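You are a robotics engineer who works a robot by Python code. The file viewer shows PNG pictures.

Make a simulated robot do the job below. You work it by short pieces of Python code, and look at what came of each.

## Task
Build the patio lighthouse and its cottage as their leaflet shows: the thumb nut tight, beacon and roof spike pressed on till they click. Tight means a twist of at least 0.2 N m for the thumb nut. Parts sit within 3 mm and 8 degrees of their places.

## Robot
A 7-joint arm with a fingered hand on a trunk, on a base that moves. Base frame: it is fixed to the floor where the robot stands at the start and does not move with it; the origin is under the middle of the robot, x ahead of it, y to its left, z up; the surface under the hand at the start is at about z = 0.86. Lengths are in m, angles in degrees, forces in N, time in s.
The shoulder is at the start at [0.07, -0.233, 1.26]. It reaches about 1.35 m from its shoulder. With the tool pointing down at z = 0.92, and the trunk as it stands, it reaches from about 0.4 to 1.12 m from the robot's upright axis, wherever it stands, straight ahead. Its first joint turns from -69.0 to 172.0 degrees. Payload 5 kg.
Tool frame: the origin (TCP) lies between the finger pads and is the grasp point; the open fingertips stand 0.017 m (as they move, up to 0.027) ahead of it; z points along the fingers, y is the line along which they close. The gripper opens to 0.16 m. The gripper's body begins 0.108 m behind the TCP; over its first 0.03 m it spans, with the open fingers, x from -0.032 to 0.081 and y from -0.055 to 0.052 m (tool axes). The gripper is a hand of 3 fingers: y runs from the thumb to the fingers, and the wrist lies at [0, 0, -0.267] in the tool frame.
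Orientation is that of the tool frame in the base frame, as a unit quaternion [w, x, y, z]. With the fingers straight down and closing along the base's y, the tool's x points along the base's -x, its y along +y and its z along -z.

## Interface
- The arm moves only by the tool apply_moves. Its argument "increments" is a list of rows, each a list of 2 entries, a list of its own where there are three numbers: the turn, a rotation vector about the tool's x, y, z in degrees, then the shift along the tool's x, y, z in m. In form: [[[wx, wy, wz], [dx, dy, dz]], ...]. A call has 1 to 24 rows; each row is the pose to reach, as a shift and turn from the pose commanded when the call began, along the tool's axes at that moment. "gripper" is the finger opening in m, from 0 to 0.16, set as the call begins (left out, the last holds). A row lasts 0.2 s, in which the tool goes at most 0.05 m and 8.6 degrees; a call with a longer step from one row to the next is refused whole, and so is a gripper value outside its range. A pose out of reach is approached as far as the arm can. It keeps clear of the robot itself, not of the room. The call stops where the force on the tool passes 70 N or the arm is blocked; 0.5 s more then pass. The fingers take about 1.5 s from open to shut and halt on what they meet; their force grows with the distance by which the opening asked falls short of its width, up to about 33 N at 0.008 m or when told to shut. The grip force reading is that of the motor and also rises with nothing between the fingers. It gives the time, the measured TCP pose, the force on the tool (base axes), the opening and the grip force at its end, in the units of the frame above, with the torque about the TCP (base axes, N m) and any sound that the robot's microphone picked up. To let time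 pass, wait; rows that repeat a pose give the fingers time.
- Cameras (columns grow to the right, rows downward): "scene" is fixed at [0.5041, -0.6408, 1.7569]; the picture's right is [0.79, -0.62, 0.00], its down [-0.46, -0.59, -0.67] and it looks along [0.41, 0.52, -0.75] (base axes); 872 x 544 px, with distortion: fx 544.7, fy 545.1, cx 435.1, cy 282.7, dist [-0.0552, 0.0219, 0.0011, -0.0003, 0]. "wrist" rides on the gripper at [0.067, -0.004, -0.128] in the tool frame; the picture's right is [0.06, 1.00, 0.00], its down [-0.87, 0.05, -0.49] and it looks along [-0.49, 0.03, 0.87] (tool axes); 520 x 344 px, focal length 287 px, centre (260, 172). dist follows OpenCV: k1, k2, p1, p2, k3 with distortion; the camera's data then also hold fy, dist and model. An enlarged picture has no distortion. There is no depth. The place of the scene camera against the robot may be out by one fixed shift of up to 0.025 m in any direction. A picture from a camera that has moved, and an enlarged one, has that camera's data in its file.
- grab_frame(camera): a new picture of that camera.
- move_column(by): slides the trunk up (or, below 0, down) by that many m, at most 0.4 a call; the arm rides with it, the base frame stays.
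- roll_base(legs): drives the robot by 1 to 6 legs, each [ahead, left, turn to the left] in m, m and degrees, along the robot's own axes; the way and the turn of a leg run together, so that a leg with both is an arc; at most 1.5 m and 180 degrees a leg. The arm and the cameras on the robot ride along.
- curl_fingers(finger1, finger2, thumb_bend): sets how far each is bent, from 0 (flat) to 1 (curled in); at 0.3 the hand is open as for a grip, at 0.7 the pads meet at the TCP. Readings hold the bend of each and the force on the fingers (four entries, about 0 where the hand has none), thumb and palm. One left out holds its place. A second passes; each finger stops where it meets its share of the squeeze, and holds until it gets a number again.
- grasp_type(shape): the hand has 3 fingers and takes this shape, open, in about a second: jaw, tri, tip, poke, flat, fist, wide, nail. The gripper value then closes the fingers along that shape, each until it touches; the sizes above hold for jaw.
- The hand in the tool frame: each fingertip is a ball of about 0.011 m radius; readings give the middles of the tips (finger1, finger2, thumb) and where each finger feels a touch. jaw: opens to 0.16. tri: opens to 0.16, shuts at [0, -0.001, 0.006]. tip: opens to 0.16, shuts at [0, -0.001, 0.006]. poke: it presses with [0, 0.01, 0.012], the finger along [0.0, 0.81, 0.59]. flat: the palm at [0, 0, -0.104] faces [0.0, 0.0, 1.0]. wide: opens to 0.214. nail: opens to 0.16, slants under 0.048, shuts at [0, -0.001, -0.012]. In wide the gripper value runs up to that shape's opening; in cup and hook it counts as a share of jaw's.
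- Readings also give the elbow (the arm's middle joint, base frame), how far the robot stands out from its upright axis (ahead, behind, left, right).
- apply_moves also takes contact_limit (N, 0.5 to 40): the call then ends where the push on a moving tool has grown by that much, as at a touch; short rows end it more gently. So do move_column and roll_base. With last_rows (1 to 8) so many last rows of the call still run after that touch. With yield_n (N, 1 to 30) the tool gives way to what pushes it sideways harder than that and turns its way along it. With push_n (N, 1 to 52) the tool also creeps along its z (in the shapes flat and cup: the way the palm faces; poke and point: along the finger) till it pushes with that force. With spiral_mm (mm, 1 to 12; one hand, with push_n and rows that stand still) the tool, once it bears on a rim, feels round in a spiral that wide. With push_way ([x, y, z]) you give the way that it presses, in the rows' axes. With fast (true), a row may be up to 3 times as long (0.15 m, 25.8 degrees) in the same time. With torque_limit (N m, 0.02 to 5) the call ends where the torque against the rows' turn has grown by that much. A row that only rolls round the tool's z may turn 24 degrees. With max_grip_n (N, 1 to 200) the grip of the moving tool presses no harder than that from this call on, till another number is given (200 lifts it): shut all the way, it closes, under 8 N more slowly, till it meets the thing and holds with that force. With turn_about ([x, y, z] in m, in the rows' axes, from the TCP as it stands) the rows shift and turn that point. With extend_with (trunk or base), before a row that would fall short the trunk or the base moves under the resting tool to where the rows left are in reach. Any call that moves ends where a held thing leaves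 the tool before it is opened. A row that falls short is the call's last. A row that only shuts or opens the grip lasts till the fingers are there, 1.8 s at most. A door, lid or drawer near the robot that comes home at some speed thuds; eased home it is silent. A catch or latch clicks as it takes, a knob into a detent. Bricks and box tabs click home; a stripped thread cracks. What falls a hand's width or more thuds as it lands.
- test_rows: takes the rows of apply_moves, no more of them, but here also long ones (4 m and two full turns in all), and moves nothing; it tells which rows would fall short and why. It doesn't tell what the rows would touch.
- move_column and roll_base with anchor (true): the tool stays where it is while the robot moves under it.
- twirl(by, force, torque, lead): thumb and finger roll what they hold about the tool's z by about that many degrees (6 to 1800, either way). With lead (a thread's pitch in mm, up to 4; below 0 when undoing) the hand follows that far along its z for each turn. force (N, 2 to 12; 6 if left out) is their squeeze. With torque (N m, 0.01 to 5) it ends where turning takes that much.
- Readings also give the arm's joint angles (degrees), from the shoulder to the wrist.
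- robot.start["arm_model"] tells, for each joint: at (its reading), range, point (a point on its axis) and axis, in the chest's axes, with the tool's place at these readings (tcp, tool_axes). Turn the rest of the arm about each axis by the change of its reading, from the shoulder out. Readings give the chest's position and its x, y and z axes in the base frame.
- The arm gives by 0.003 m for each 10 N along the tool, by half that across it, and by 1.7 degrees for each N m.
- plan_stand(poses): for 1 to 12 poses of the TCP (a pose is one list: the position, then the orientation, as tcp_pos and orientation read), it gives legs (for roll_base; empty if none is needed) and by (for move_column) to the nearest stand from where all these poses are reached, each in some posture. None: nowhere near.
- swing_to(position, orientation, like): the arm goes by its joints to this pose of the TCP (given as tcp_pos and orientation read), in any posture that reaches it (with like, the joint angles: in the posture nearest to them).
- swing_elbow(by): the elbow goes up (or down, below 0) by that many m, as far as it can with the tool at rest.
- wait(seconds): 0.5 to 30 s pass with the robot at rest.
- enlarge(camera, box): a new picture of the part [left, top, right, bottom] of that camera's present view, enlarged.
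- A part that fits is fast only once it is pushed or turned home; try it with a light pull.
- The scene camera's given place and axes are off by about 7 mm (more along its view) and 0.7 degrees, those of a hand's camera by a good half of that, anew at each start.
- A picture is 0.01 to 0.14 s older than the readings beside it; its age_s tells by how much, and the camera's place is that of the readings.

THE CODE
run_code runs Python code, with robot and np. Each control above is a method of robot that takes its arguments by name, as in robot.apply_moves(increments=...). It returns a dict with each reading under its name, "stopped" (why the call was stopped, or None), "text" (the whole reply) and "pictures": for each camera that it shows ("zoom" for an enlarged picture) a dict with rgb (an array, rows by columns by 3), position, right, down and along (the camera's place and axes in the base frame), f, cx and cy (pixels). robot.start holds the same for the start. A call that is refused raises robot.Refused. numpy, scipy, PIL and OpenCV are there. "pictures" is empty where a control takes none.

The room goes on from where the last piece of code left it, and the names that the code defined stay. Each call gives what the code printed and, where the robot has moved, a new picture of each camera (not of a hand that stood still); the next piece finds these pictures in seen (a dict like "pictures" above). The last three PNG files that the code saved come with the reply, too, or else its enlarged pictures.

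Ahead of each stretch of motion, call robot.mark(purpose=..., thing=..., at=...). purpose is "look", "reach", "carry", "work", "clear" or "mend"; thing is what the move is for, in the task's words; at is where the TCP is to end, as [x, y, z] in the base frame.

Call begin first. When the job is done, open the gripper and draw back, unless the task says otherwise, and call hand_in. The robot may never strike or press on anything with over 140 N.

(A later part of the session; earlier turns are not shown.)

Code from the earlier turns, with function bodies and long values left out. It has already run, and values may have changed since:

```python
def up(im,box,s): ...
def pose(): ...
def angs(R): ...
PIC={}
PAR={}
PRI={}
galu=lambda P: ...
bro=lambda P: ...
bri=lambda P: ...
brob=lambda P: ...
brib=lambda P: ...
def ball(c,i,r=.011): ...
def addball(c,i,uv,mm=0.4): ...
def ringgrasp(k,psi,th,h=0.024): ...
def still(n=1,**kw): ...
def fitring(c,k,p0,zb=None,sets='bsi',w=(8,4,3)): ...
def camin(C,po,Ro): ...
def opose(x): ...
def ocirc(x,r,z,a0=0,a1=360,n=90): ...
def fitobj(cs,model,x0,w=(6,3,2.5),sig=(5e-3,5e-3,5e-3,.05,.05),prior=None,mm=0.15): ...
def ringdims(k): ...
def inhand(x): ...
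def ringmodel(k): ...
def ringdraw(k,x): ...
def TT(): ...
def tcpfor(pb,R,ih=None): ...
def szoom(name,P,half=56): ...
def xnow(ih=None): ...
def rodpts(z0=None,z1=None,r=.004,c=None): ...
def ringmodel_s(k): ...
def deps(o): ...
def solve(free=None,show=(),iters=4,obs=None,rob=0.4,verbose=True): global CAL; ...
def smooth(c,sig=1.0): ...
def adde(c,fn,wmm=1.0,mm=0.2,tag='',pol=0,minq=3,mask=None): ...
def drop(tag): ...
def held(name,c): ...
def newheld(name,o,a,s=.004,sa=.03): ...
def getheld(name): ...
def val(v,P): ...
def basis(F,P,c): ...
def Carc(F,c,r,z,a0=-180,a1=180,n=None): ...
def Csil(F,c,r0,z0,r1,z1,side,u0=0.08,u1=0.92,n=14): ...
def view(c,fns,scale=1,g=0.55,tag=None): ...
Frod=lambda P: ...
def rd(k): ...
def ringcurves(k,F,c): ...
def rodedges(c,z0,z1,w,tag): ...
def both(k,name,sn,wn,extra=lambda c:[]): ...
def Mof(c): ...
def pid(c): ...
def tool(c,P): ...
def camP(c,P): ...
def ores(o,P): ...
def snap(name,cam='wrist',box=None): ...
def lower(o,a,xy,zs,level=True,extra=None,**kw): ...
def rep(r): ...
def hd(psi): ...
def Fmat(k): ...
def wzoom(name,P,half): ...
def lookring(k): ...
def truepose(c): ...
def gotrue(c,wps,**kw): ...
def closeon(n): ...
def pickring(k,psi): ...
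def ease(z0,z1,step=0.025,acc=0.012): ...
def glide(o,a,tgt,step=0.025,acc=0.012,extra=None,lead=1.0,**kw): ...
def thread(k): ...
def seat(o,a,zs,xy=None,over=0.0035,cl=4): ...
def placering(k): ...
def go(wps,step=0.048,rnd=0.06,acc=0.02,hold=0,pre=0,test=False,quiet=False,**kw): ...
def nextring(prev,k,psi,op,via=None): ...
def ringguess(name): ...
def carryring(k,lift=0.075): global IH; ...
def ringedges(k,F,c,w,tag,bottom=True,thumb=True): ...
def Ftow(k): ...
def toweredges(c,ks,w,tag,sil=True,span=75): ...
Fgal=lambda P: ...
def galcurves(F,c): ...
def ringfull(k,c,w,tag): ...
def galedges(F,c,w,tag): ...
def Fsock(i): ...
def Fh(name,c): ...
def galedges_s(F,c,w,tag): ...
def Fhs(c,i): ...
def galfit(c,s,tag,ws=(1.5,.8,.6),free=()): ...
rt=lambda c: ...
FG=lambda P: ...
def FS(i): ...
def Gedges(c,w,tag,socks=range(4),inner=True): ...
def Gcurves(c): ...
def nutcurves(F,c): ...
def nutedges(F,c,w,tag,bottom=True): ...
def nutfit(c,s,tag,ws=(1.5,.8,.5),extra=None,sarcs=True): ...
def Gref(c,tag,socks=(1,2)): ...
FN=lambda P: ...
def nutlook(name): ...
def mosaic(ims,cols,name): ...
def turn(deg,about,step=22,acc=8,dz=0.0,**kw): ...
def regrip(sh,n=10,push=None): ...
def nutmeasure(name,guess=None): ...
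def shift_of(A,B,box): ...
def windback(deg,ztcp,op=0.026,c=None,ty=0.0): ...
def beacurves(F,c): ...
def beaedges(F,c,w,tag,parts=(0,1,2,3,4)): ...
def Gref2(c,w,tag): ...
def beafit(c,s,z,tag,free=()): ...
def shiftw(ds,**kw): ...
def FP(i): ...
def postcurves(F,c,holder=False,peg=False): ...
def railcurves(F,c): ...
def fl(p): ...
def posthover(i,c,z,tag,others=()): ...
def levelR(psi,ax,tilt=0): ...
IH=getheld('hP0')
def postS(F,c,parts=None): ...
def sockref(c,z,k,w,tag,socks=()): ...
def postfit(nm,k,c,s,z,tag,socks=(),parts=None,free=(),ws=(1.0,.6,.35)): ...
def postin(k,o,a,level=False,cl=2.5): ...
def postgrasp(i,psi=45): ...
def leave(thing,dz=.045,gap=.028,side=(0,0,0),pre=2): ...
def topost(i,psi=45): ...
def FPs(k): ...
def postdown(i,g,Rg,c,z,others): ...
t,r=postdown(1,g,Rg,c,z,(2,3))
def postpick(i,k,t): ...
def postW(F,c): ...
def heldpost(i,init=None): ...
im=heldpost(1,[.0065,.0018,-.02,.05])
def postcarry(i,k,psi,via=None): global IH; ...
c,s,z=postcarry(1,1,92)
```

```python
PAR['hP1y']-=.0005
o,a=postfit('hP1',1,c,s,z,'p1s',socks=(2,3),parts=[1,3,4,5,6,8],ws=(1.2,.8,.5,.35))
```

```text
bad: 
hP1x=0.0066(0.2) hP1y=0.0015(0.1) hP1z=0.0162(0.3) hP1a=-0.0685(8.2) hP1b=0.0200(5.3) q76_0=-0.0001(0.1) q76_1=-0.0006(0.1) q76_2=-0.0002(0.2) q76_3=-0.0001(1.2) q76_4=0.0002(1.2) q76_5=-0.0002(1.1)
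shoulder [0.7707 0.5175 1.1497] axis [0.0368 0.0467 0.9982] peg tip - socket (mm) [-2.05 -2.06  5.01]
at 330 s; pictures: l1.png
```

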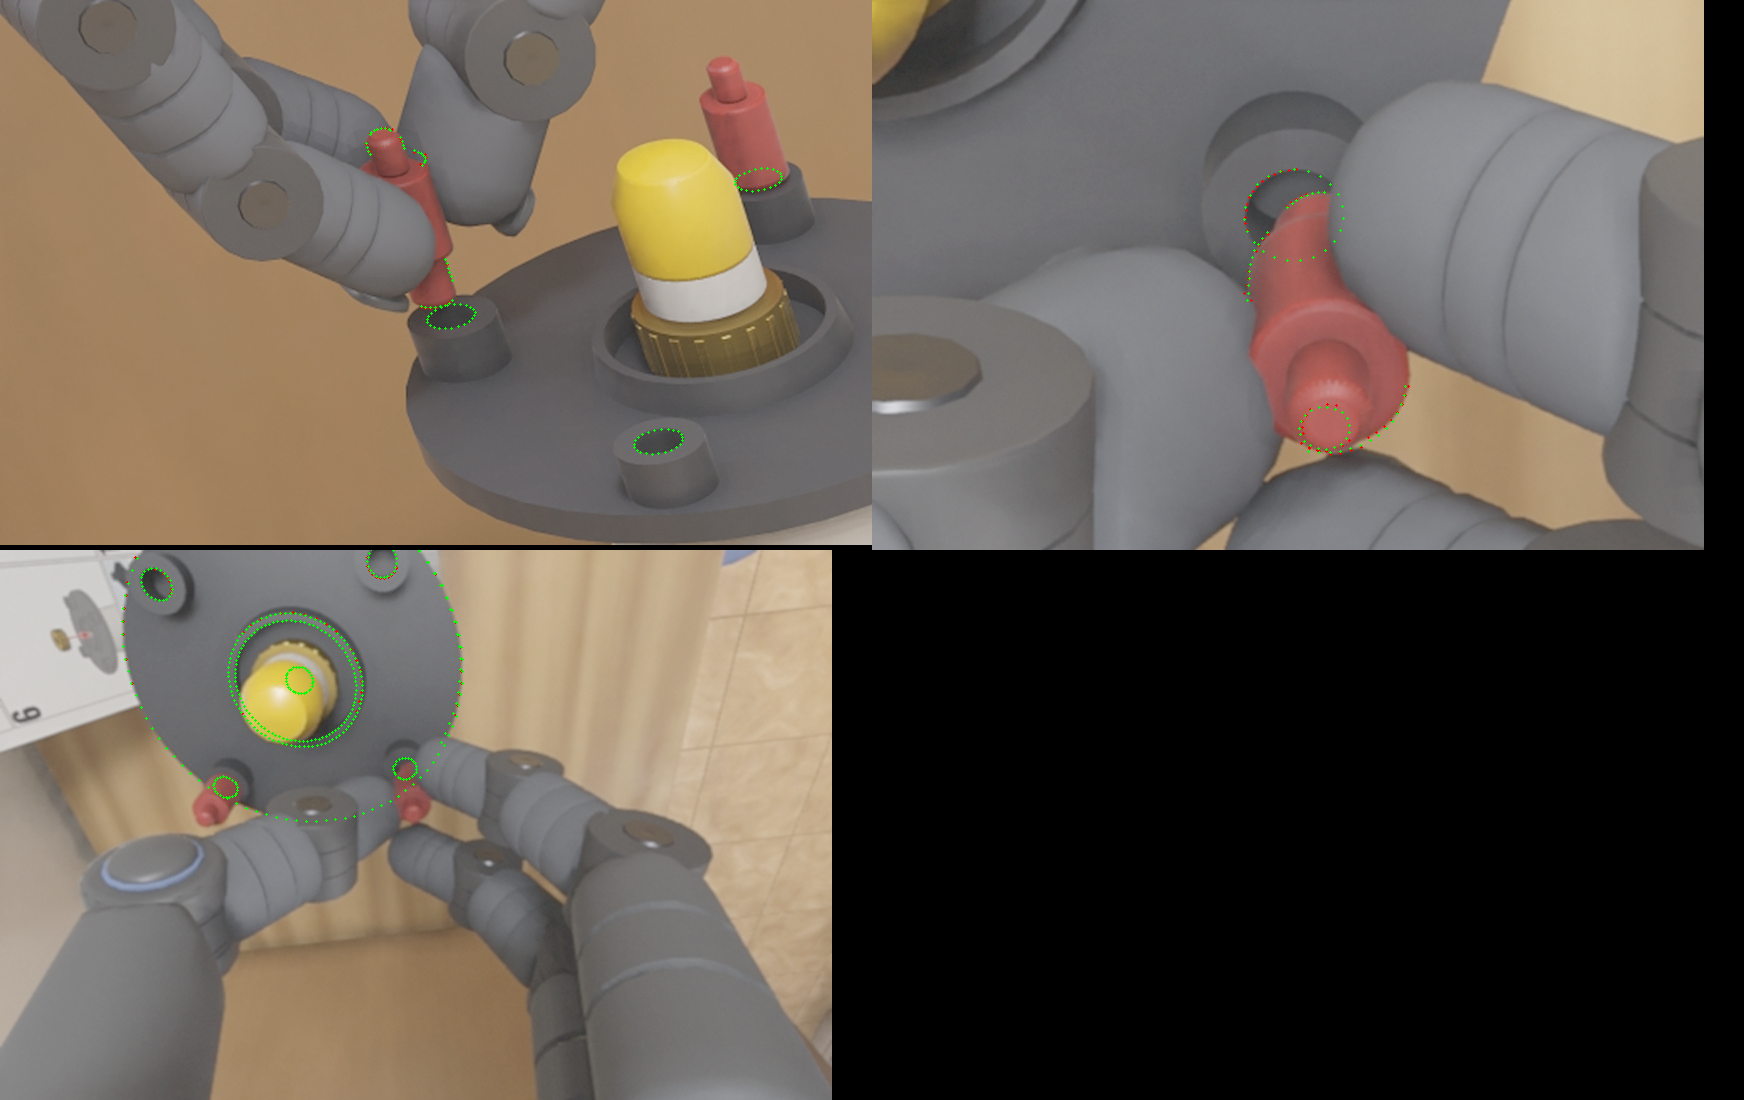

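```python
def postcheck(i,k,parts):
    sk=FS(k)(PAR)[0]; c=snap('p%di'%i); s=szoom('p%dis'%i,sk+[0,0,.008],36); z=wzoom('p%diz'%i,sk+[0,0,.012],60)
    nm='hP%di'%i; newheld(nm,*getheld('hP%d'%i),s=.001,sa=.05)
    for w in (1.,.7,.4):
        drop('p%di'%i)
        for j,f in enumerate(postW(held(nm,z),z)[:3]): adde(z,f,w if j!=2 else .4,tag='p%diw%d'%(i,j),minq=1.5)
        for j,f in enumerate(postS(held(nm,s),s,parts)): adde(s,f,w,tag='p%dis%d'%(i,j),minq=2)
        adde(c,Carc(FG,c,'galr',0,n=90),max(w,.7),tag='p%digr'%i,minq=2,mask=lambda u,v:v<108)
        solve(free=[nm,pid(c)],verbose=False)
    oo,aa=held(nm,c)(PAR); print('shoulder-socket',oo-sk,'axis',aa,'above floor',oo[2]-PAR['Gz'])
    mosaic([view(s,postS(held(nm,s),s,parts)),view(z,postW(held(nm,z),z)[:3],1.6)],2,'l1.png'); return oo,aa
r=postin(1,o,a,level=True)
oo,aa=postcheck(1,1,[1,3,4,5])
```

```text
t 331.4 p [0.7756, 0.525, 1.1623] ytr [92.39  4.16 -1.13] F [1.1, 0.3, 0.2] M [0.0, 0.01, 0.05] gap 0.0007 gf 8.2 q [122.7, 0.5, -109.1, 93.8, -64.0, 31.2, 14.9]
   | touch: [[0.0103, 0.007, 0.006], -, [0.003, -0.0018, 0.0047]]
   | stopped in row 5: the force on the tool changed by as much as was asked; the commanded pose now lies on the row's line, as far along as the tool got
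shoulder above socket top (mm): 11.2
shoulder-socket [0.0001 0.0004 0.0103] axis [-0.0045 -0.0184  0.9998] above floor 0.019385636788378235
at 331 s; pictures: scene, wrist, l1.png
```

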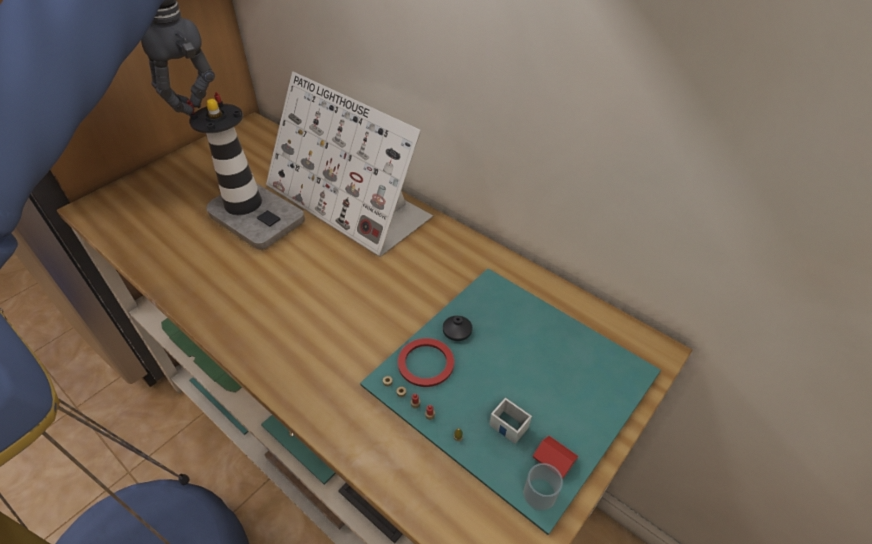

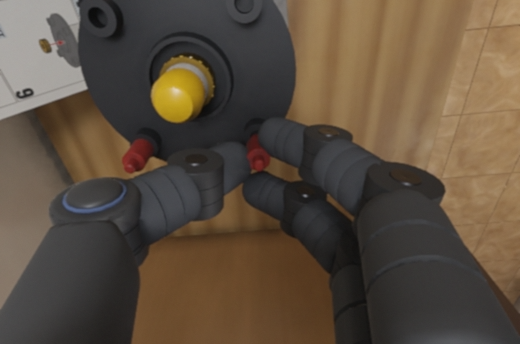

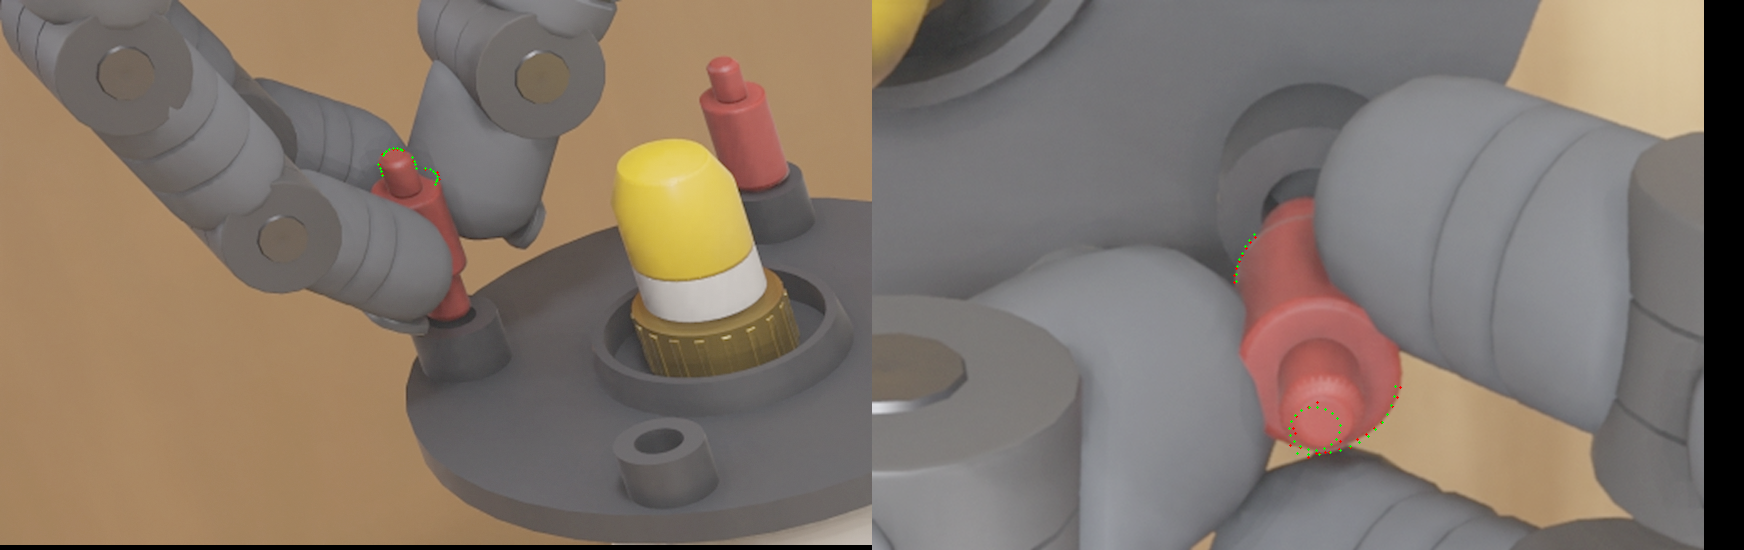

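```python
c,s,z=PIC['p1i'],PIC['p1is'],PIC['p1iz']; drop('p1i')
o,a=postfit('hP1i',1,c,s,z,'p1i',socks=(2,3),parts=[1,3,4,5,6,8],ws=(.8,.5,.35))
mosaic([up(view(s,[]),(380,220,540,380),5),up(view(s,postS(held('hP1i',s),s,[6,7,8])+Gcurves(s)[-4:]),(380,220,540,380),5)],2,'l2.png')
```

```text
bad: 
q77_0=0.0002(0.1) q77_1=-0.0005(0.1) q77_2=-0.0005(0.2) q77_3=0.0001(1.2) q77_4=0.0002(1.2) q77_5=0.0000(1.1) hP1ix=0.0061(0.2) hP1iy=0.0016(0.1) hP1iz=0.0159(0.3) hP1ia=-0.0358(8.1) hP1ib=0.0348(5.5)
shoulder [0.7726 0.5195 1.1454] axis [-0.0132 -0.0383  0.9992] peg tip - socket (mm) [0.34 0.72 0.71]
at 331 s; pictures: l1.png, l2.png
```

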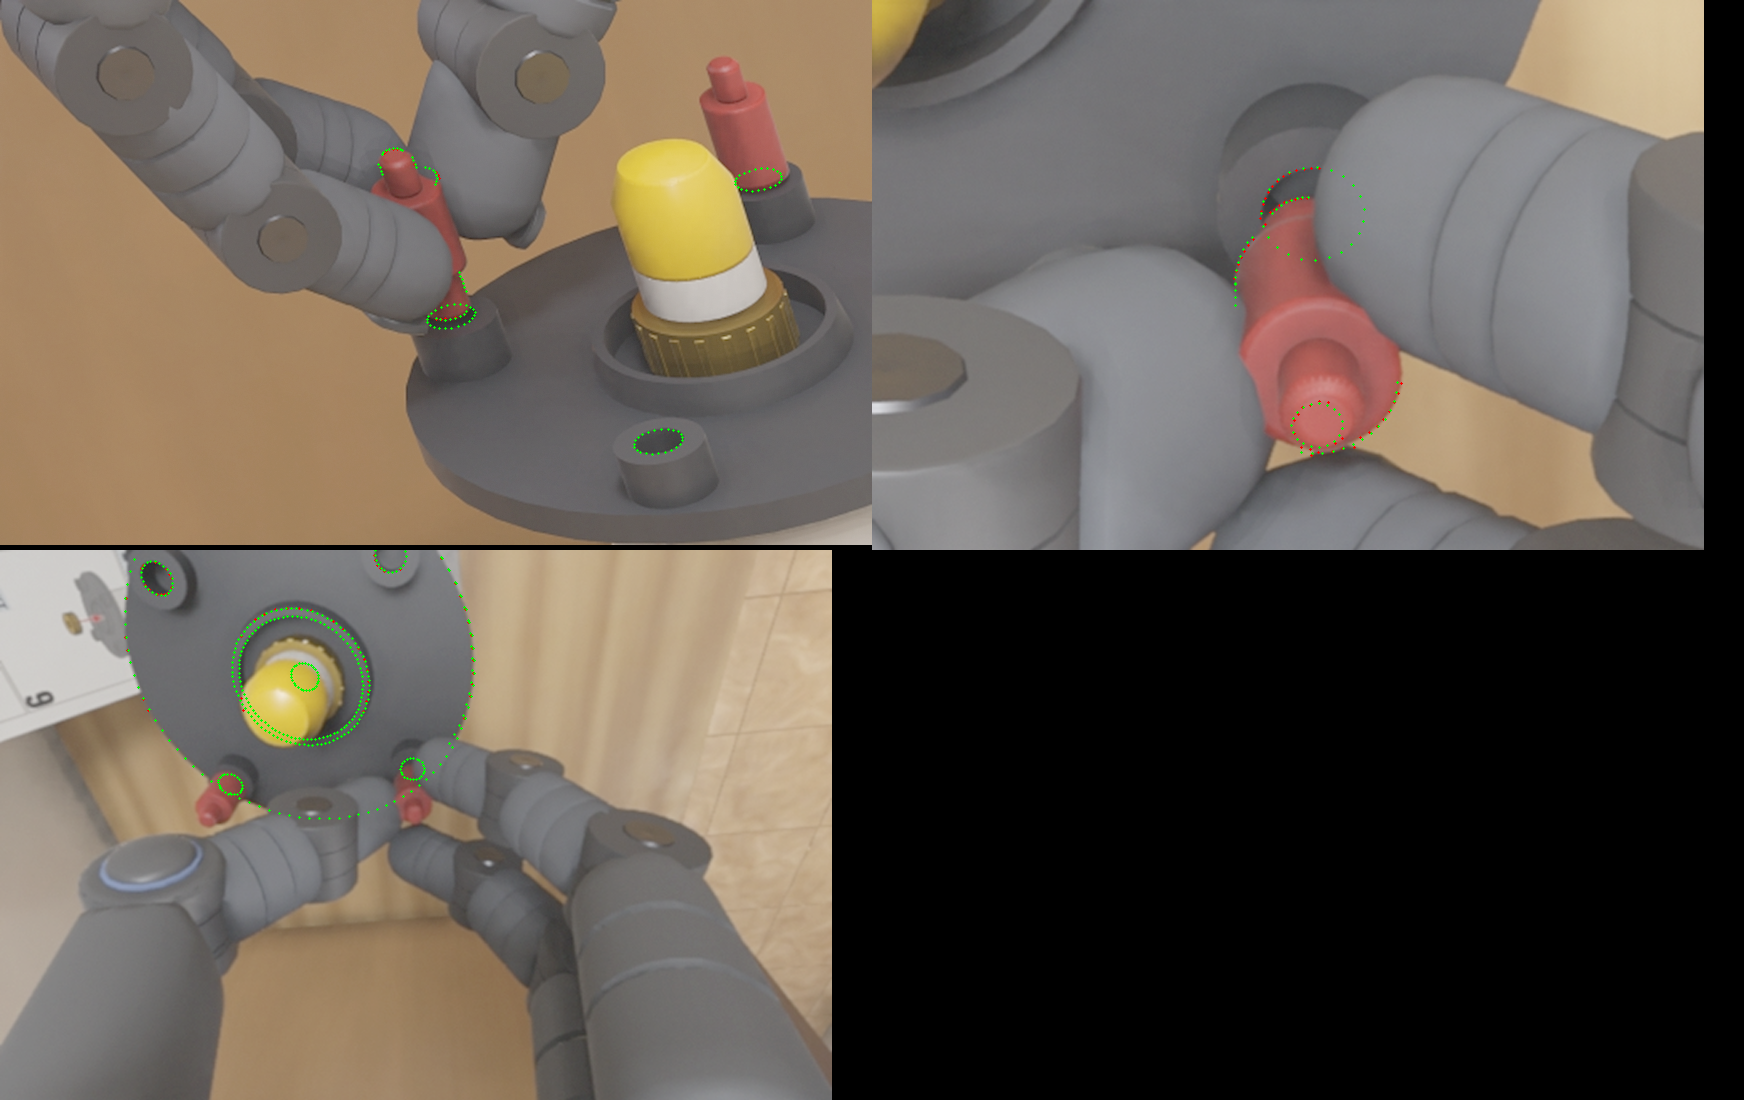

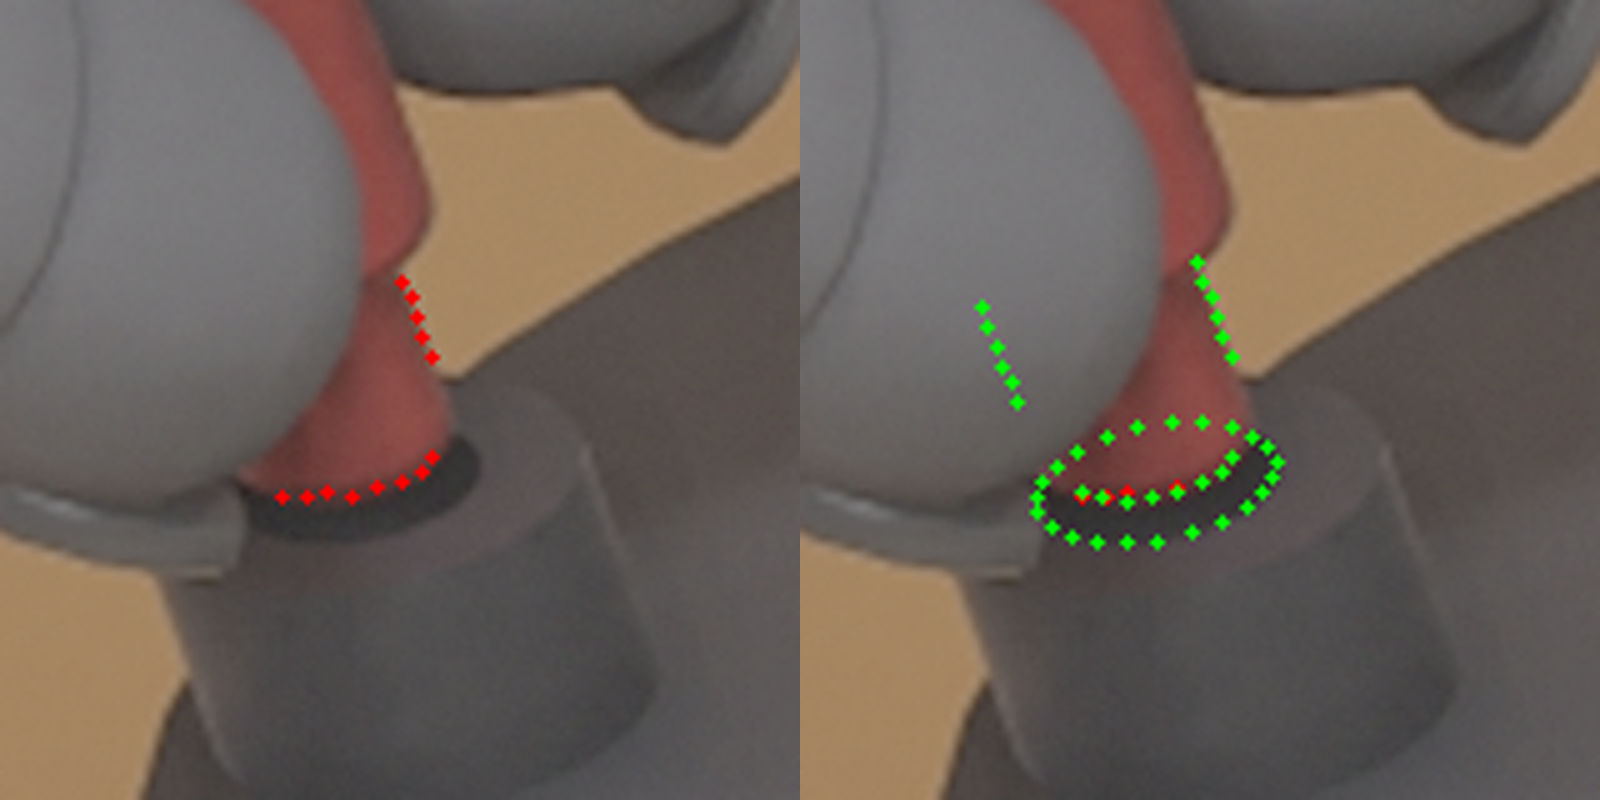

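```python
d=np.array([-.0003,-.0009,0]); z0=pose()[0][2]
r=shiftw([d,d+[0,0,-.001]]+[d+[0,0,-h] for h in (.0025,.0045,.0065,.0085,.0105,.0125)],contact_limit=2.5)
print('went down',z0-pose()[0][2])
PAR['hP1x'],PAR['hP1y'],PAR['hP1z'],PAR['hP1a'],PAR['hP1b']=[PAR['hP1i'+k] for k in 'xyzab']
oo,aa=postcheck(1,1,[1,3,4,5])
```

```text
t 333.5 p [0.7757, 0.5237, 1.1524] ytr [92.23  3.99 -1.14] F [-0.1, -1.1, 0.8] M [0.02, -0.01, -0.01] gap 0.0011 gf 8.2 q [122.0, 0.5, -109.2, 94.1, -63.9, 30.4, 15.1]
   | touch: [[0.0097, 0.0071, 0.0058], -, [0.0029, -0.0017, 0.0046]]
   | stopped in row 8: the force on the tool changed by as much as was asked; the commanded pose now lies on the row's line, as far along as the tool got
went down 0.00990000000000002
shoulder-socket [ 0.0002 -0.0003  0.0022] axis [-0.0441 -0.0361  0.9984] above floor 0.011206094279983425
at 334 s; pictures: scene, wrist, l1.png
```

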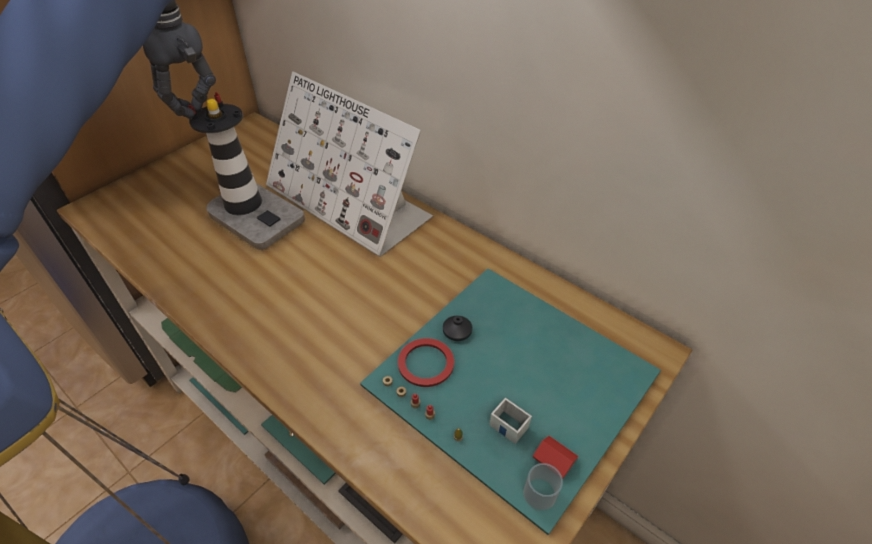

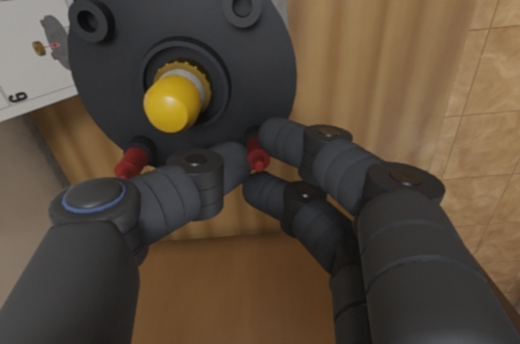

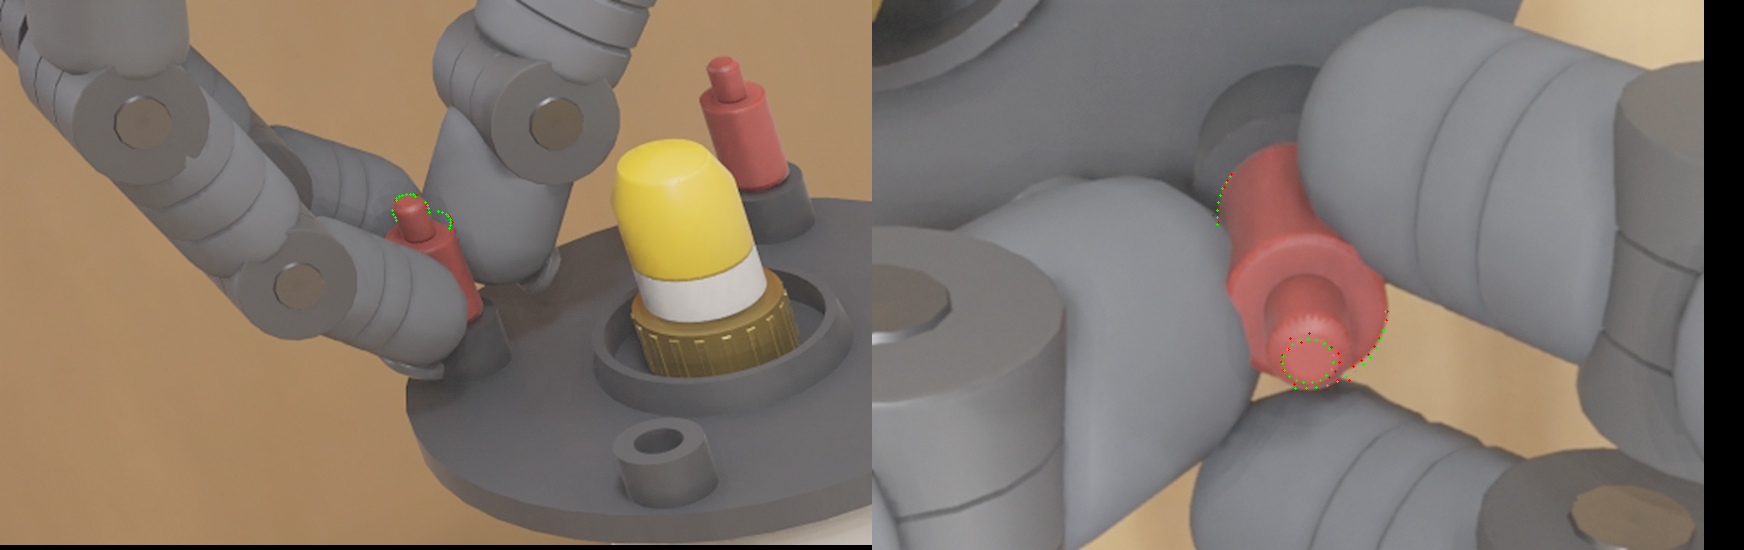

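```python
leave('red post',.05)
s=szoom('p1ds',[PAR['Gx'],PAR['Gy'],1.14],40)
mosaic([view(s,postcurves(FPs(0),s)+postcurves(FPs(1),s))],1,'l2.png')
g,Rg,c,z=topost(2)
t,r=postdown(2,g,Rg,c,z,(3,))
```

```text
t 336.9 p [0.7741, 0.5248, 1.2021] ytr [92.23  4.24 -1.05] F [0.5, -0.5, -0.2] M [-0.01, 0.0, 0.01] gap 0.0288 gf 0.1 q [124.9, 0.9, -107.4, 92.7, -66.3, 33.9, 13.7]
t 341.4 p [0.8158, -0.2191, 0.9245] ytr [45.03 -0.15  0.06] F [0.1, -0.2, 1.0] M [0.03, -0.01, -0.04] gap 0.0288 gf 0.1 q [122.5, 70.3, -136.0, 118.9, -72.0, 1.7, 10.6]
bad: p2hr:0.41
q80_0=-0.0005(0.1) q80_1=-0.0000(0.1) q80_2=-0.0006(0.4) q80_3=0.0004(1.2) q80_4=-0.0001(1.2) q80_5=0.0004(1.1)
true tcp [ 0.8147 -0.2188  0.9241] read [ 0.8158 -0.2191  0.9245]
t 343.7 p [0.8161, -0.2166, 0.8954] ytr [45.03 -0.11 -0.04] F [-1.0, 0.3, 0.5] M [0.02, 0.01, -0.02] gap 0.0289 gf 0.2 q [114.4, 71.3, -129.2, 118.0, -72.5, -0.9, 9.9]
bad: p2gr:0.37
q81_0=-0.0002(0.1) q81_1=-0.0000(0.1) q81_2=0.0002(0.3) q81_3=0.0002(1.2) q81_4=-0.0002(1.2) q81_5=0.0002(1.1)
true tcp [ 0.8153 -0.2165  0.896 ] read [ 0.8161 -0.2166  0.8954]
post in tool [0.0077 0.0008 0.0057]
at 344 s; pictures: scene, wrist, l2.png, l1.png
```

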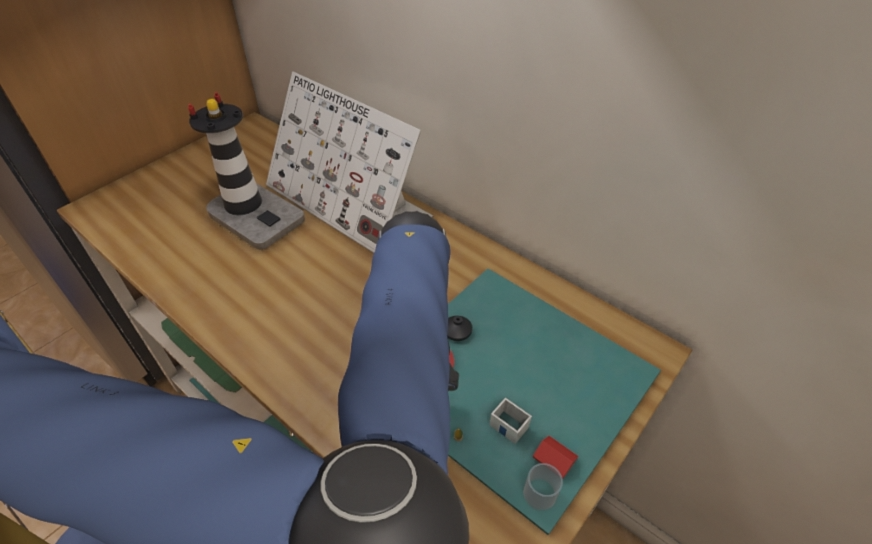

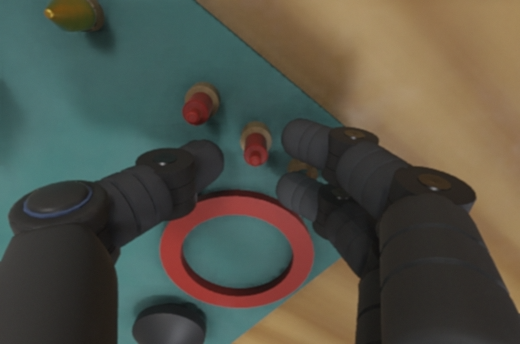

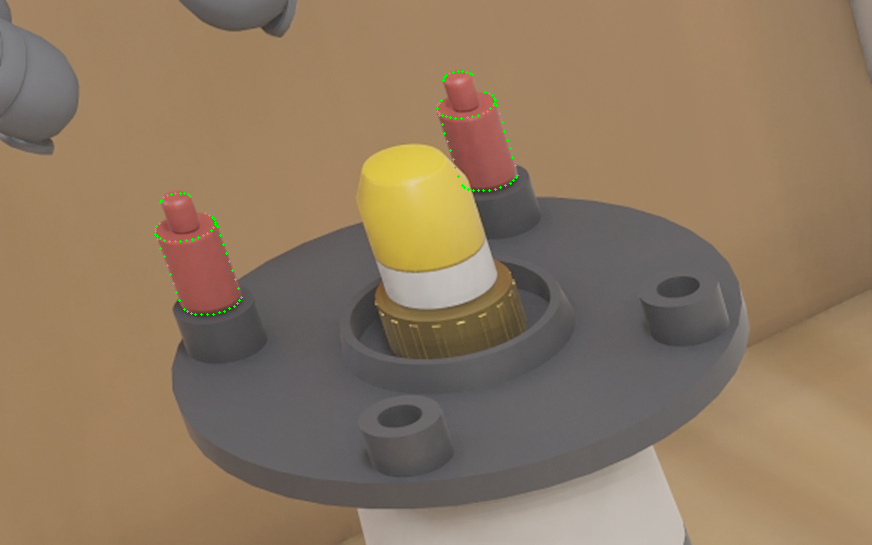

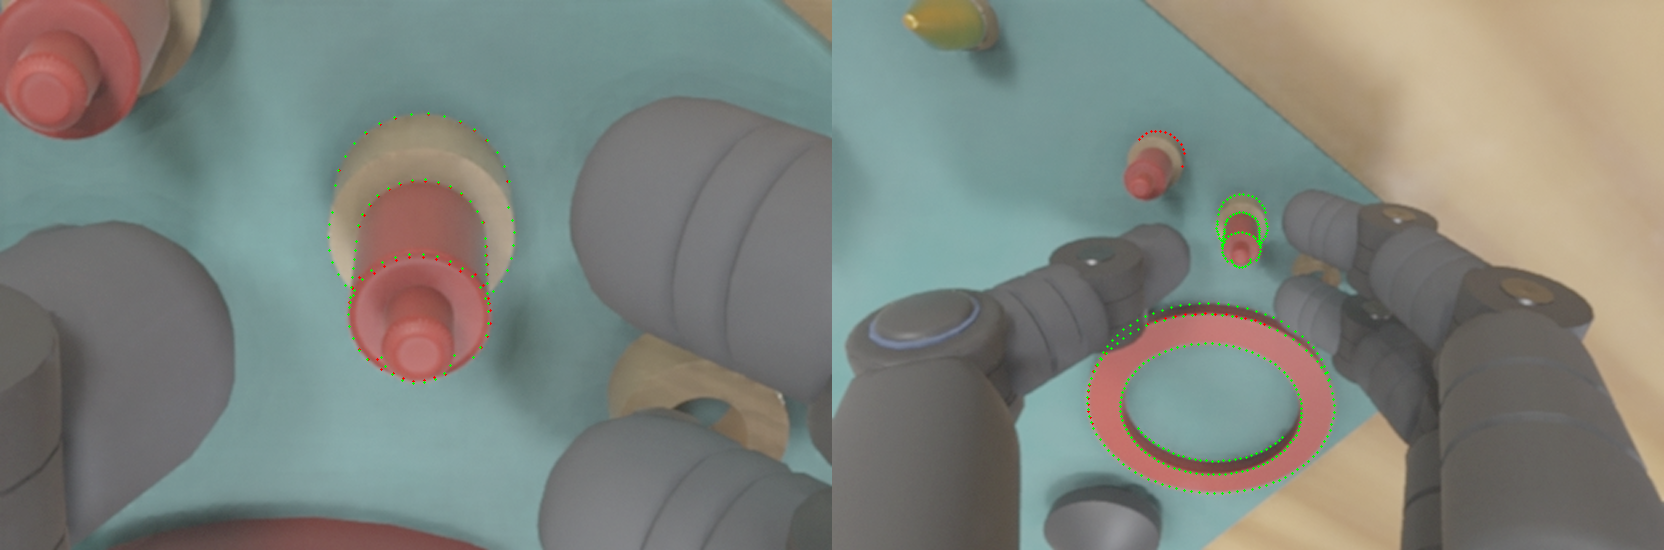

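```python
zsp=wzoom('spikew3',[0.828,-0.321,0.885],50)
def postpick(i,k,t):
    r=regrip([t[0]-.007,t[1]-.0021,0],8)
    assert r['finger forces'][0]>3 and r['finger forces'][4]>3
    p,R=pose(); sk=FS(k)(PAR)[0]
    robot.mark(purpose='carry',thing='red post',at=fl(sk+[0,0,.017]))
    r=go([(p+[0,0,.014],R,.006),(p+[0,0,.045],R,.02)],step=.02,acc=.008,rnd=.004)
    c=snap('p%dl'%i); pt,Rt=tool(c,PAR); z=wzoom('p%dlz'%i,pt+Rt@[.0075,.002,.008],60)
    nm='hP%d'%i; newheld(nm,[.0066,.0018,t[2]+.0115],[0,.02,-1],sa=.1); PRI[nm+'z']=(t[2]+.0115,.0007)
    mosaic([heldpost(i),view(c,[],1.6)],2,'l1.png')
postpick(2,3,t)
```

```text
t 345.5 p [0.8176, -0.2174, 0.8965] ytr [45.03 -0.11 -0.04] F [-0.9, -0.2, 0.1] M [-0.02, 0.02, 0.05] gap 0.0006 gf 8.0 q [114.4, 71.3, -129.2, 117.8, -72.6, -0.8, 9.7]
   | mean force: [-0.48, 0.08, 0.48]
   | touch: [[0.0097, 0.0076, 0.0071], -, [0.0032, -0.0019, 0.0036]]
[[0.0157, 0.014, 0.0069], [-0.0144, 0.0059, 0.0034], [-0.0001, -0.0107, 0.0045]] [7.0, 0.0, 0.0, 0.0, 6.6, 0.0]
t 347.3 p [0.8169, -0.2182, 0.9424] ytr [45.03  0.11  0.04] F [-1.1, 0.1, 0.0] M [0.01, -0.01, -0.01] gap 0.0005 gf 7.8 q [117.5, 72.3, -126.4, 119.1, -77.5, 1.9, 10.3]
   | touch: [[0.0098, 0.0083, 0.0067], -, [0.0028, -0.0019, 0.0038]]
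bad: 
hP2x=0.0074(0.3) hP2y=0.0023(0.1) hP2z=0.0173(0.7) hP2a=-0.0471(9.2) hP2b=0.0176(9.1)
at 347 s; pictures: scene, wrist, l1.png
```

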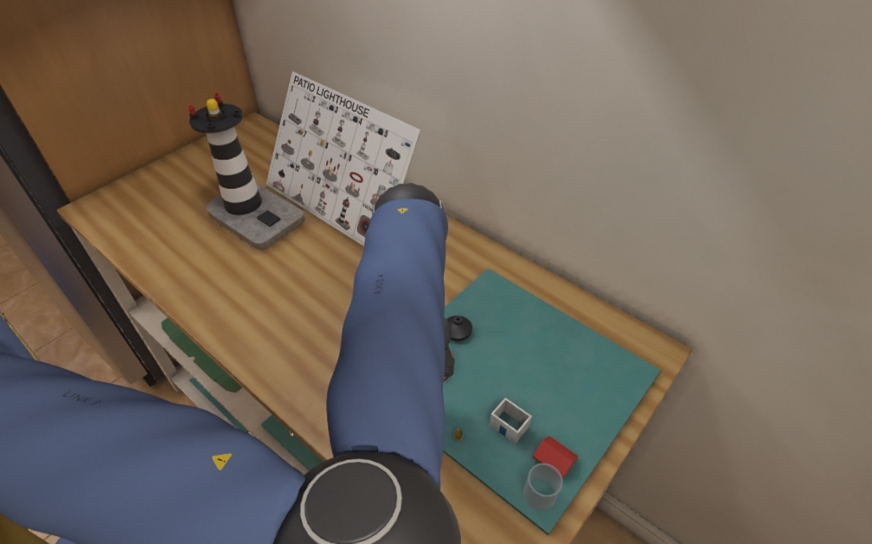

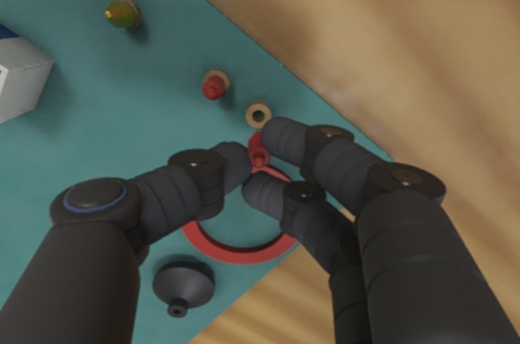

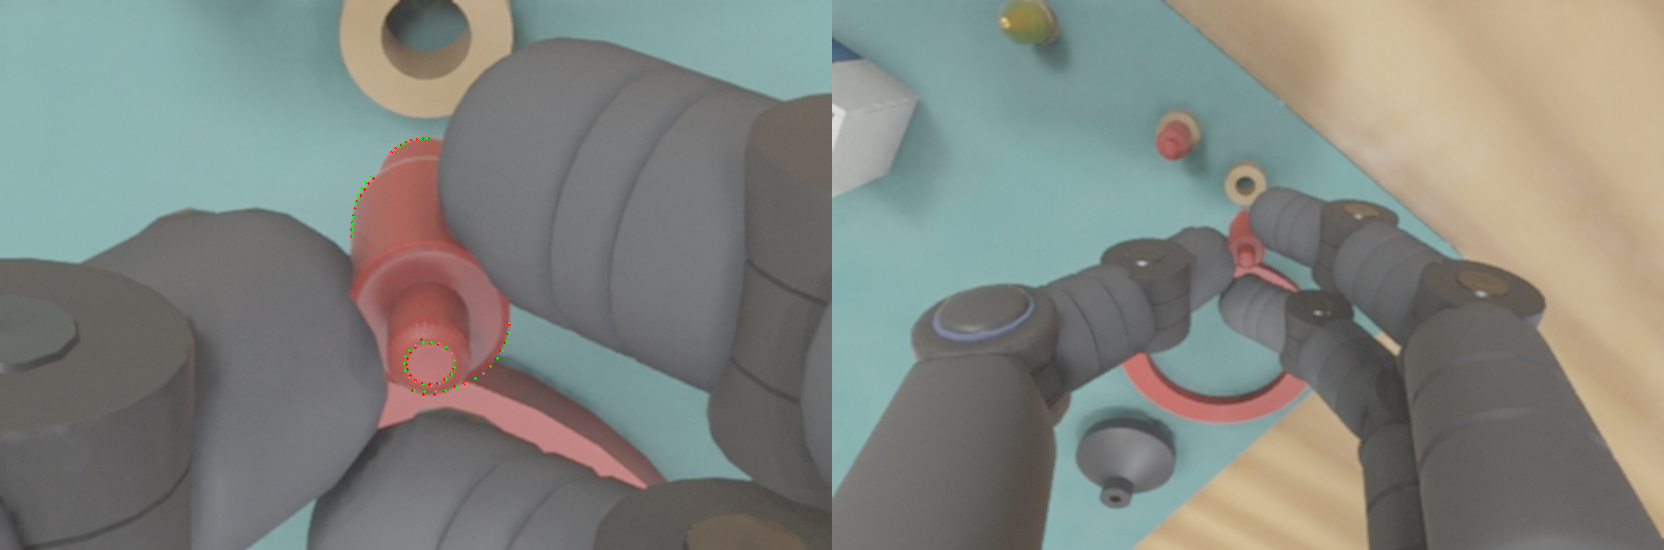

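```python
c,s,z=postcarry(2,3,0)
```

```text
[0.8568 0.4637 1.1673] [ 0.02  2.7  -1.01]
t 351.6 p [0.857, 0.4634, 1.1667] ytr [-0.09  2.41 -1.26] F [-0.5, -0.4, -0.5] M [0.02, 0.0, 0.0] gap 0.0 gf 7.6 q [123.6, 3.7, -113.4, 91.0, -67.4, 30.2, 98.4]
   | touch: [[0.0101, 0.0068, 0.0065], -, [0.003, -0.0041, 0.0045]]
at 352 s; pictures: scene, wrist, l0.png
```

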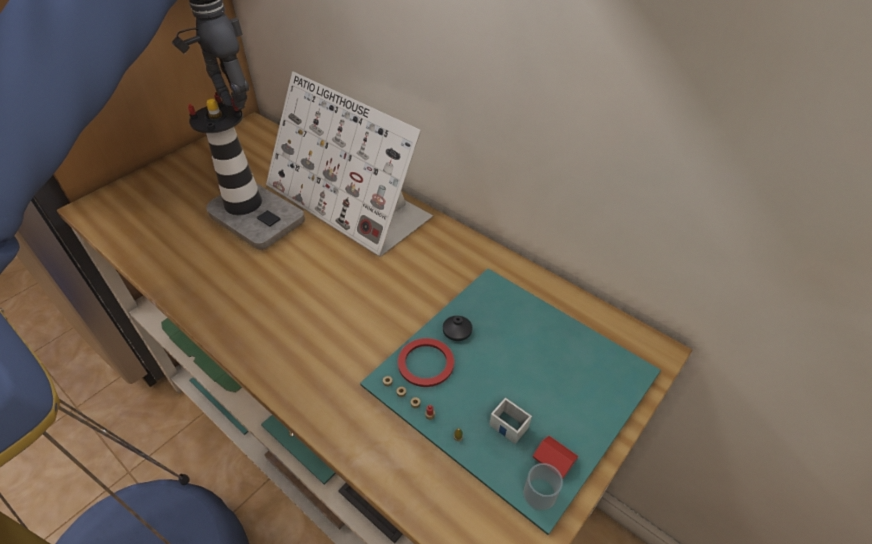

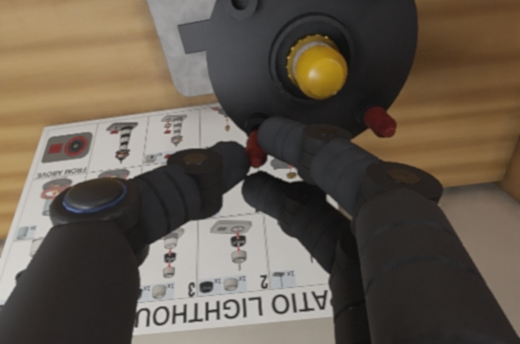

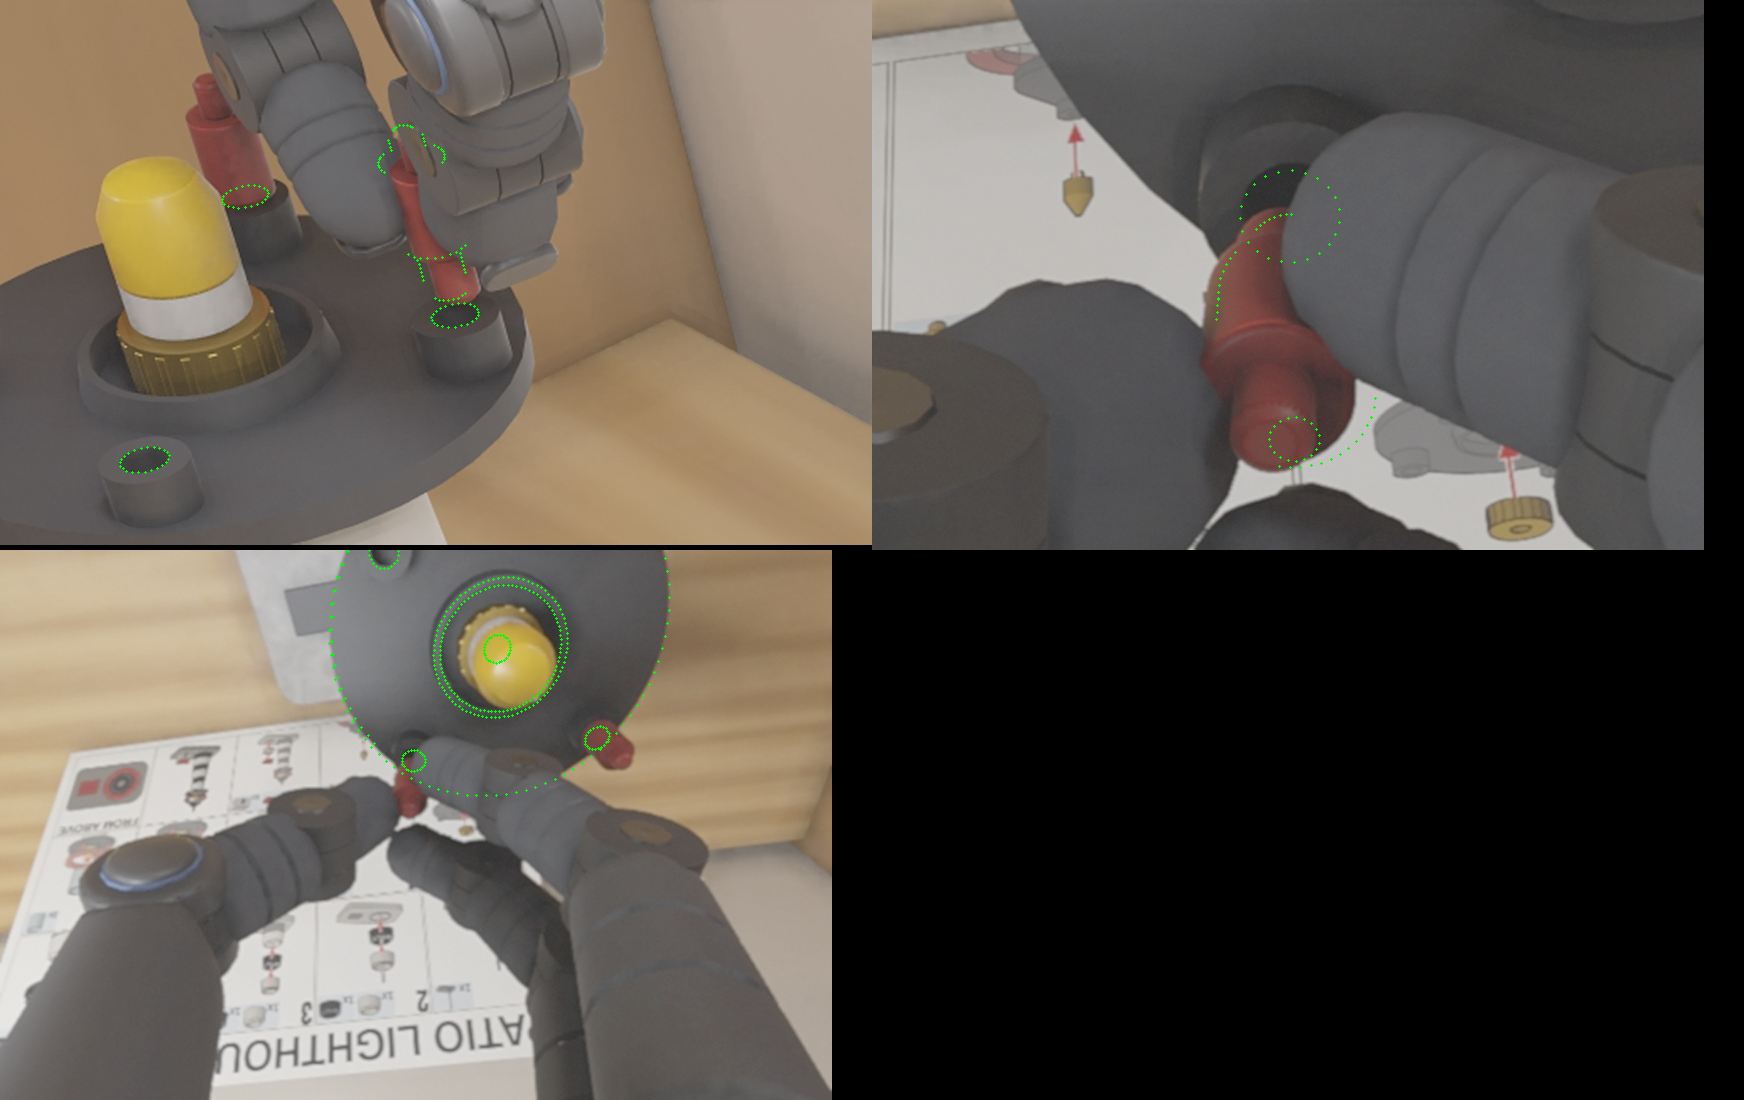

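```python
for w in (1.5,.8):
    drop('p2s'); sockref(c,z,3,w,'p2s',(2,)); solve(free=[pid(c)],show=[pid(c)],verbose=False)
PAR['hP2y']-=.0009; PAR['hP2b']=-.01; PAR['hP2a']=-.06; PAR['hP2x']=.0072
mosaic([view(s,postS(held('hP2',s),s)+Gcurves(s)[-4:]),view(z,postW(held('hP2',z),z)+Gcurves(z)[-4:],1.6)],2,'l0.png')
o,a=postfit('hP2',3,c,s,z,'p2s',socks=(2,),parts=[2,6,7,8],ws=(1.2,.8,.5,.35))
mosaic([up(view(s,[]),(360,120,540,340),4),up(view(s,postS(held('hP2',s),s)+Gcurves(s)[-4:]),(360,120,540,340),4)],2,'l2.png')
```

```text
q83_0=0.0006(0.1) q83_1=-0.0000(0.1) q83_2=0.0004(0.3) q83_3=0.0002(1.2) q83_4=0.0000(1.2) q83_5=-0.0002(1.1)
q83_0=0.0006(0.1) q83_1=-0.0000(0.1) q83_2=0.0004(0.3) q83_3=0.0002(1.2) q83_4=0.0000(1.2) q83_5=-0.0002(1.1)
bad: 
hP2x=0.0070(0.1) hP2y=0.0012(0.1) hP2z=0.0185(0.3) hP2a=-0.0636(7.0) hP2b=0.0021(8.8) q83_0=0.0006(0.1) q83_1=-0.0000(0.1) q83_2=0.0004(0.3) q83_3=0.0003(1.2) q83_4=-0.0000(1.2) q83_5=-0.0003(1.1)
shoulder [0.8515 0.4652 1.1486] axis [ 0.0207 -0.0219  0.9995] peg tip - socket (mm) [ 1.15 -0.84  3.91]
at 352 s; pictures: l0.png, l1.png, l2.png
```

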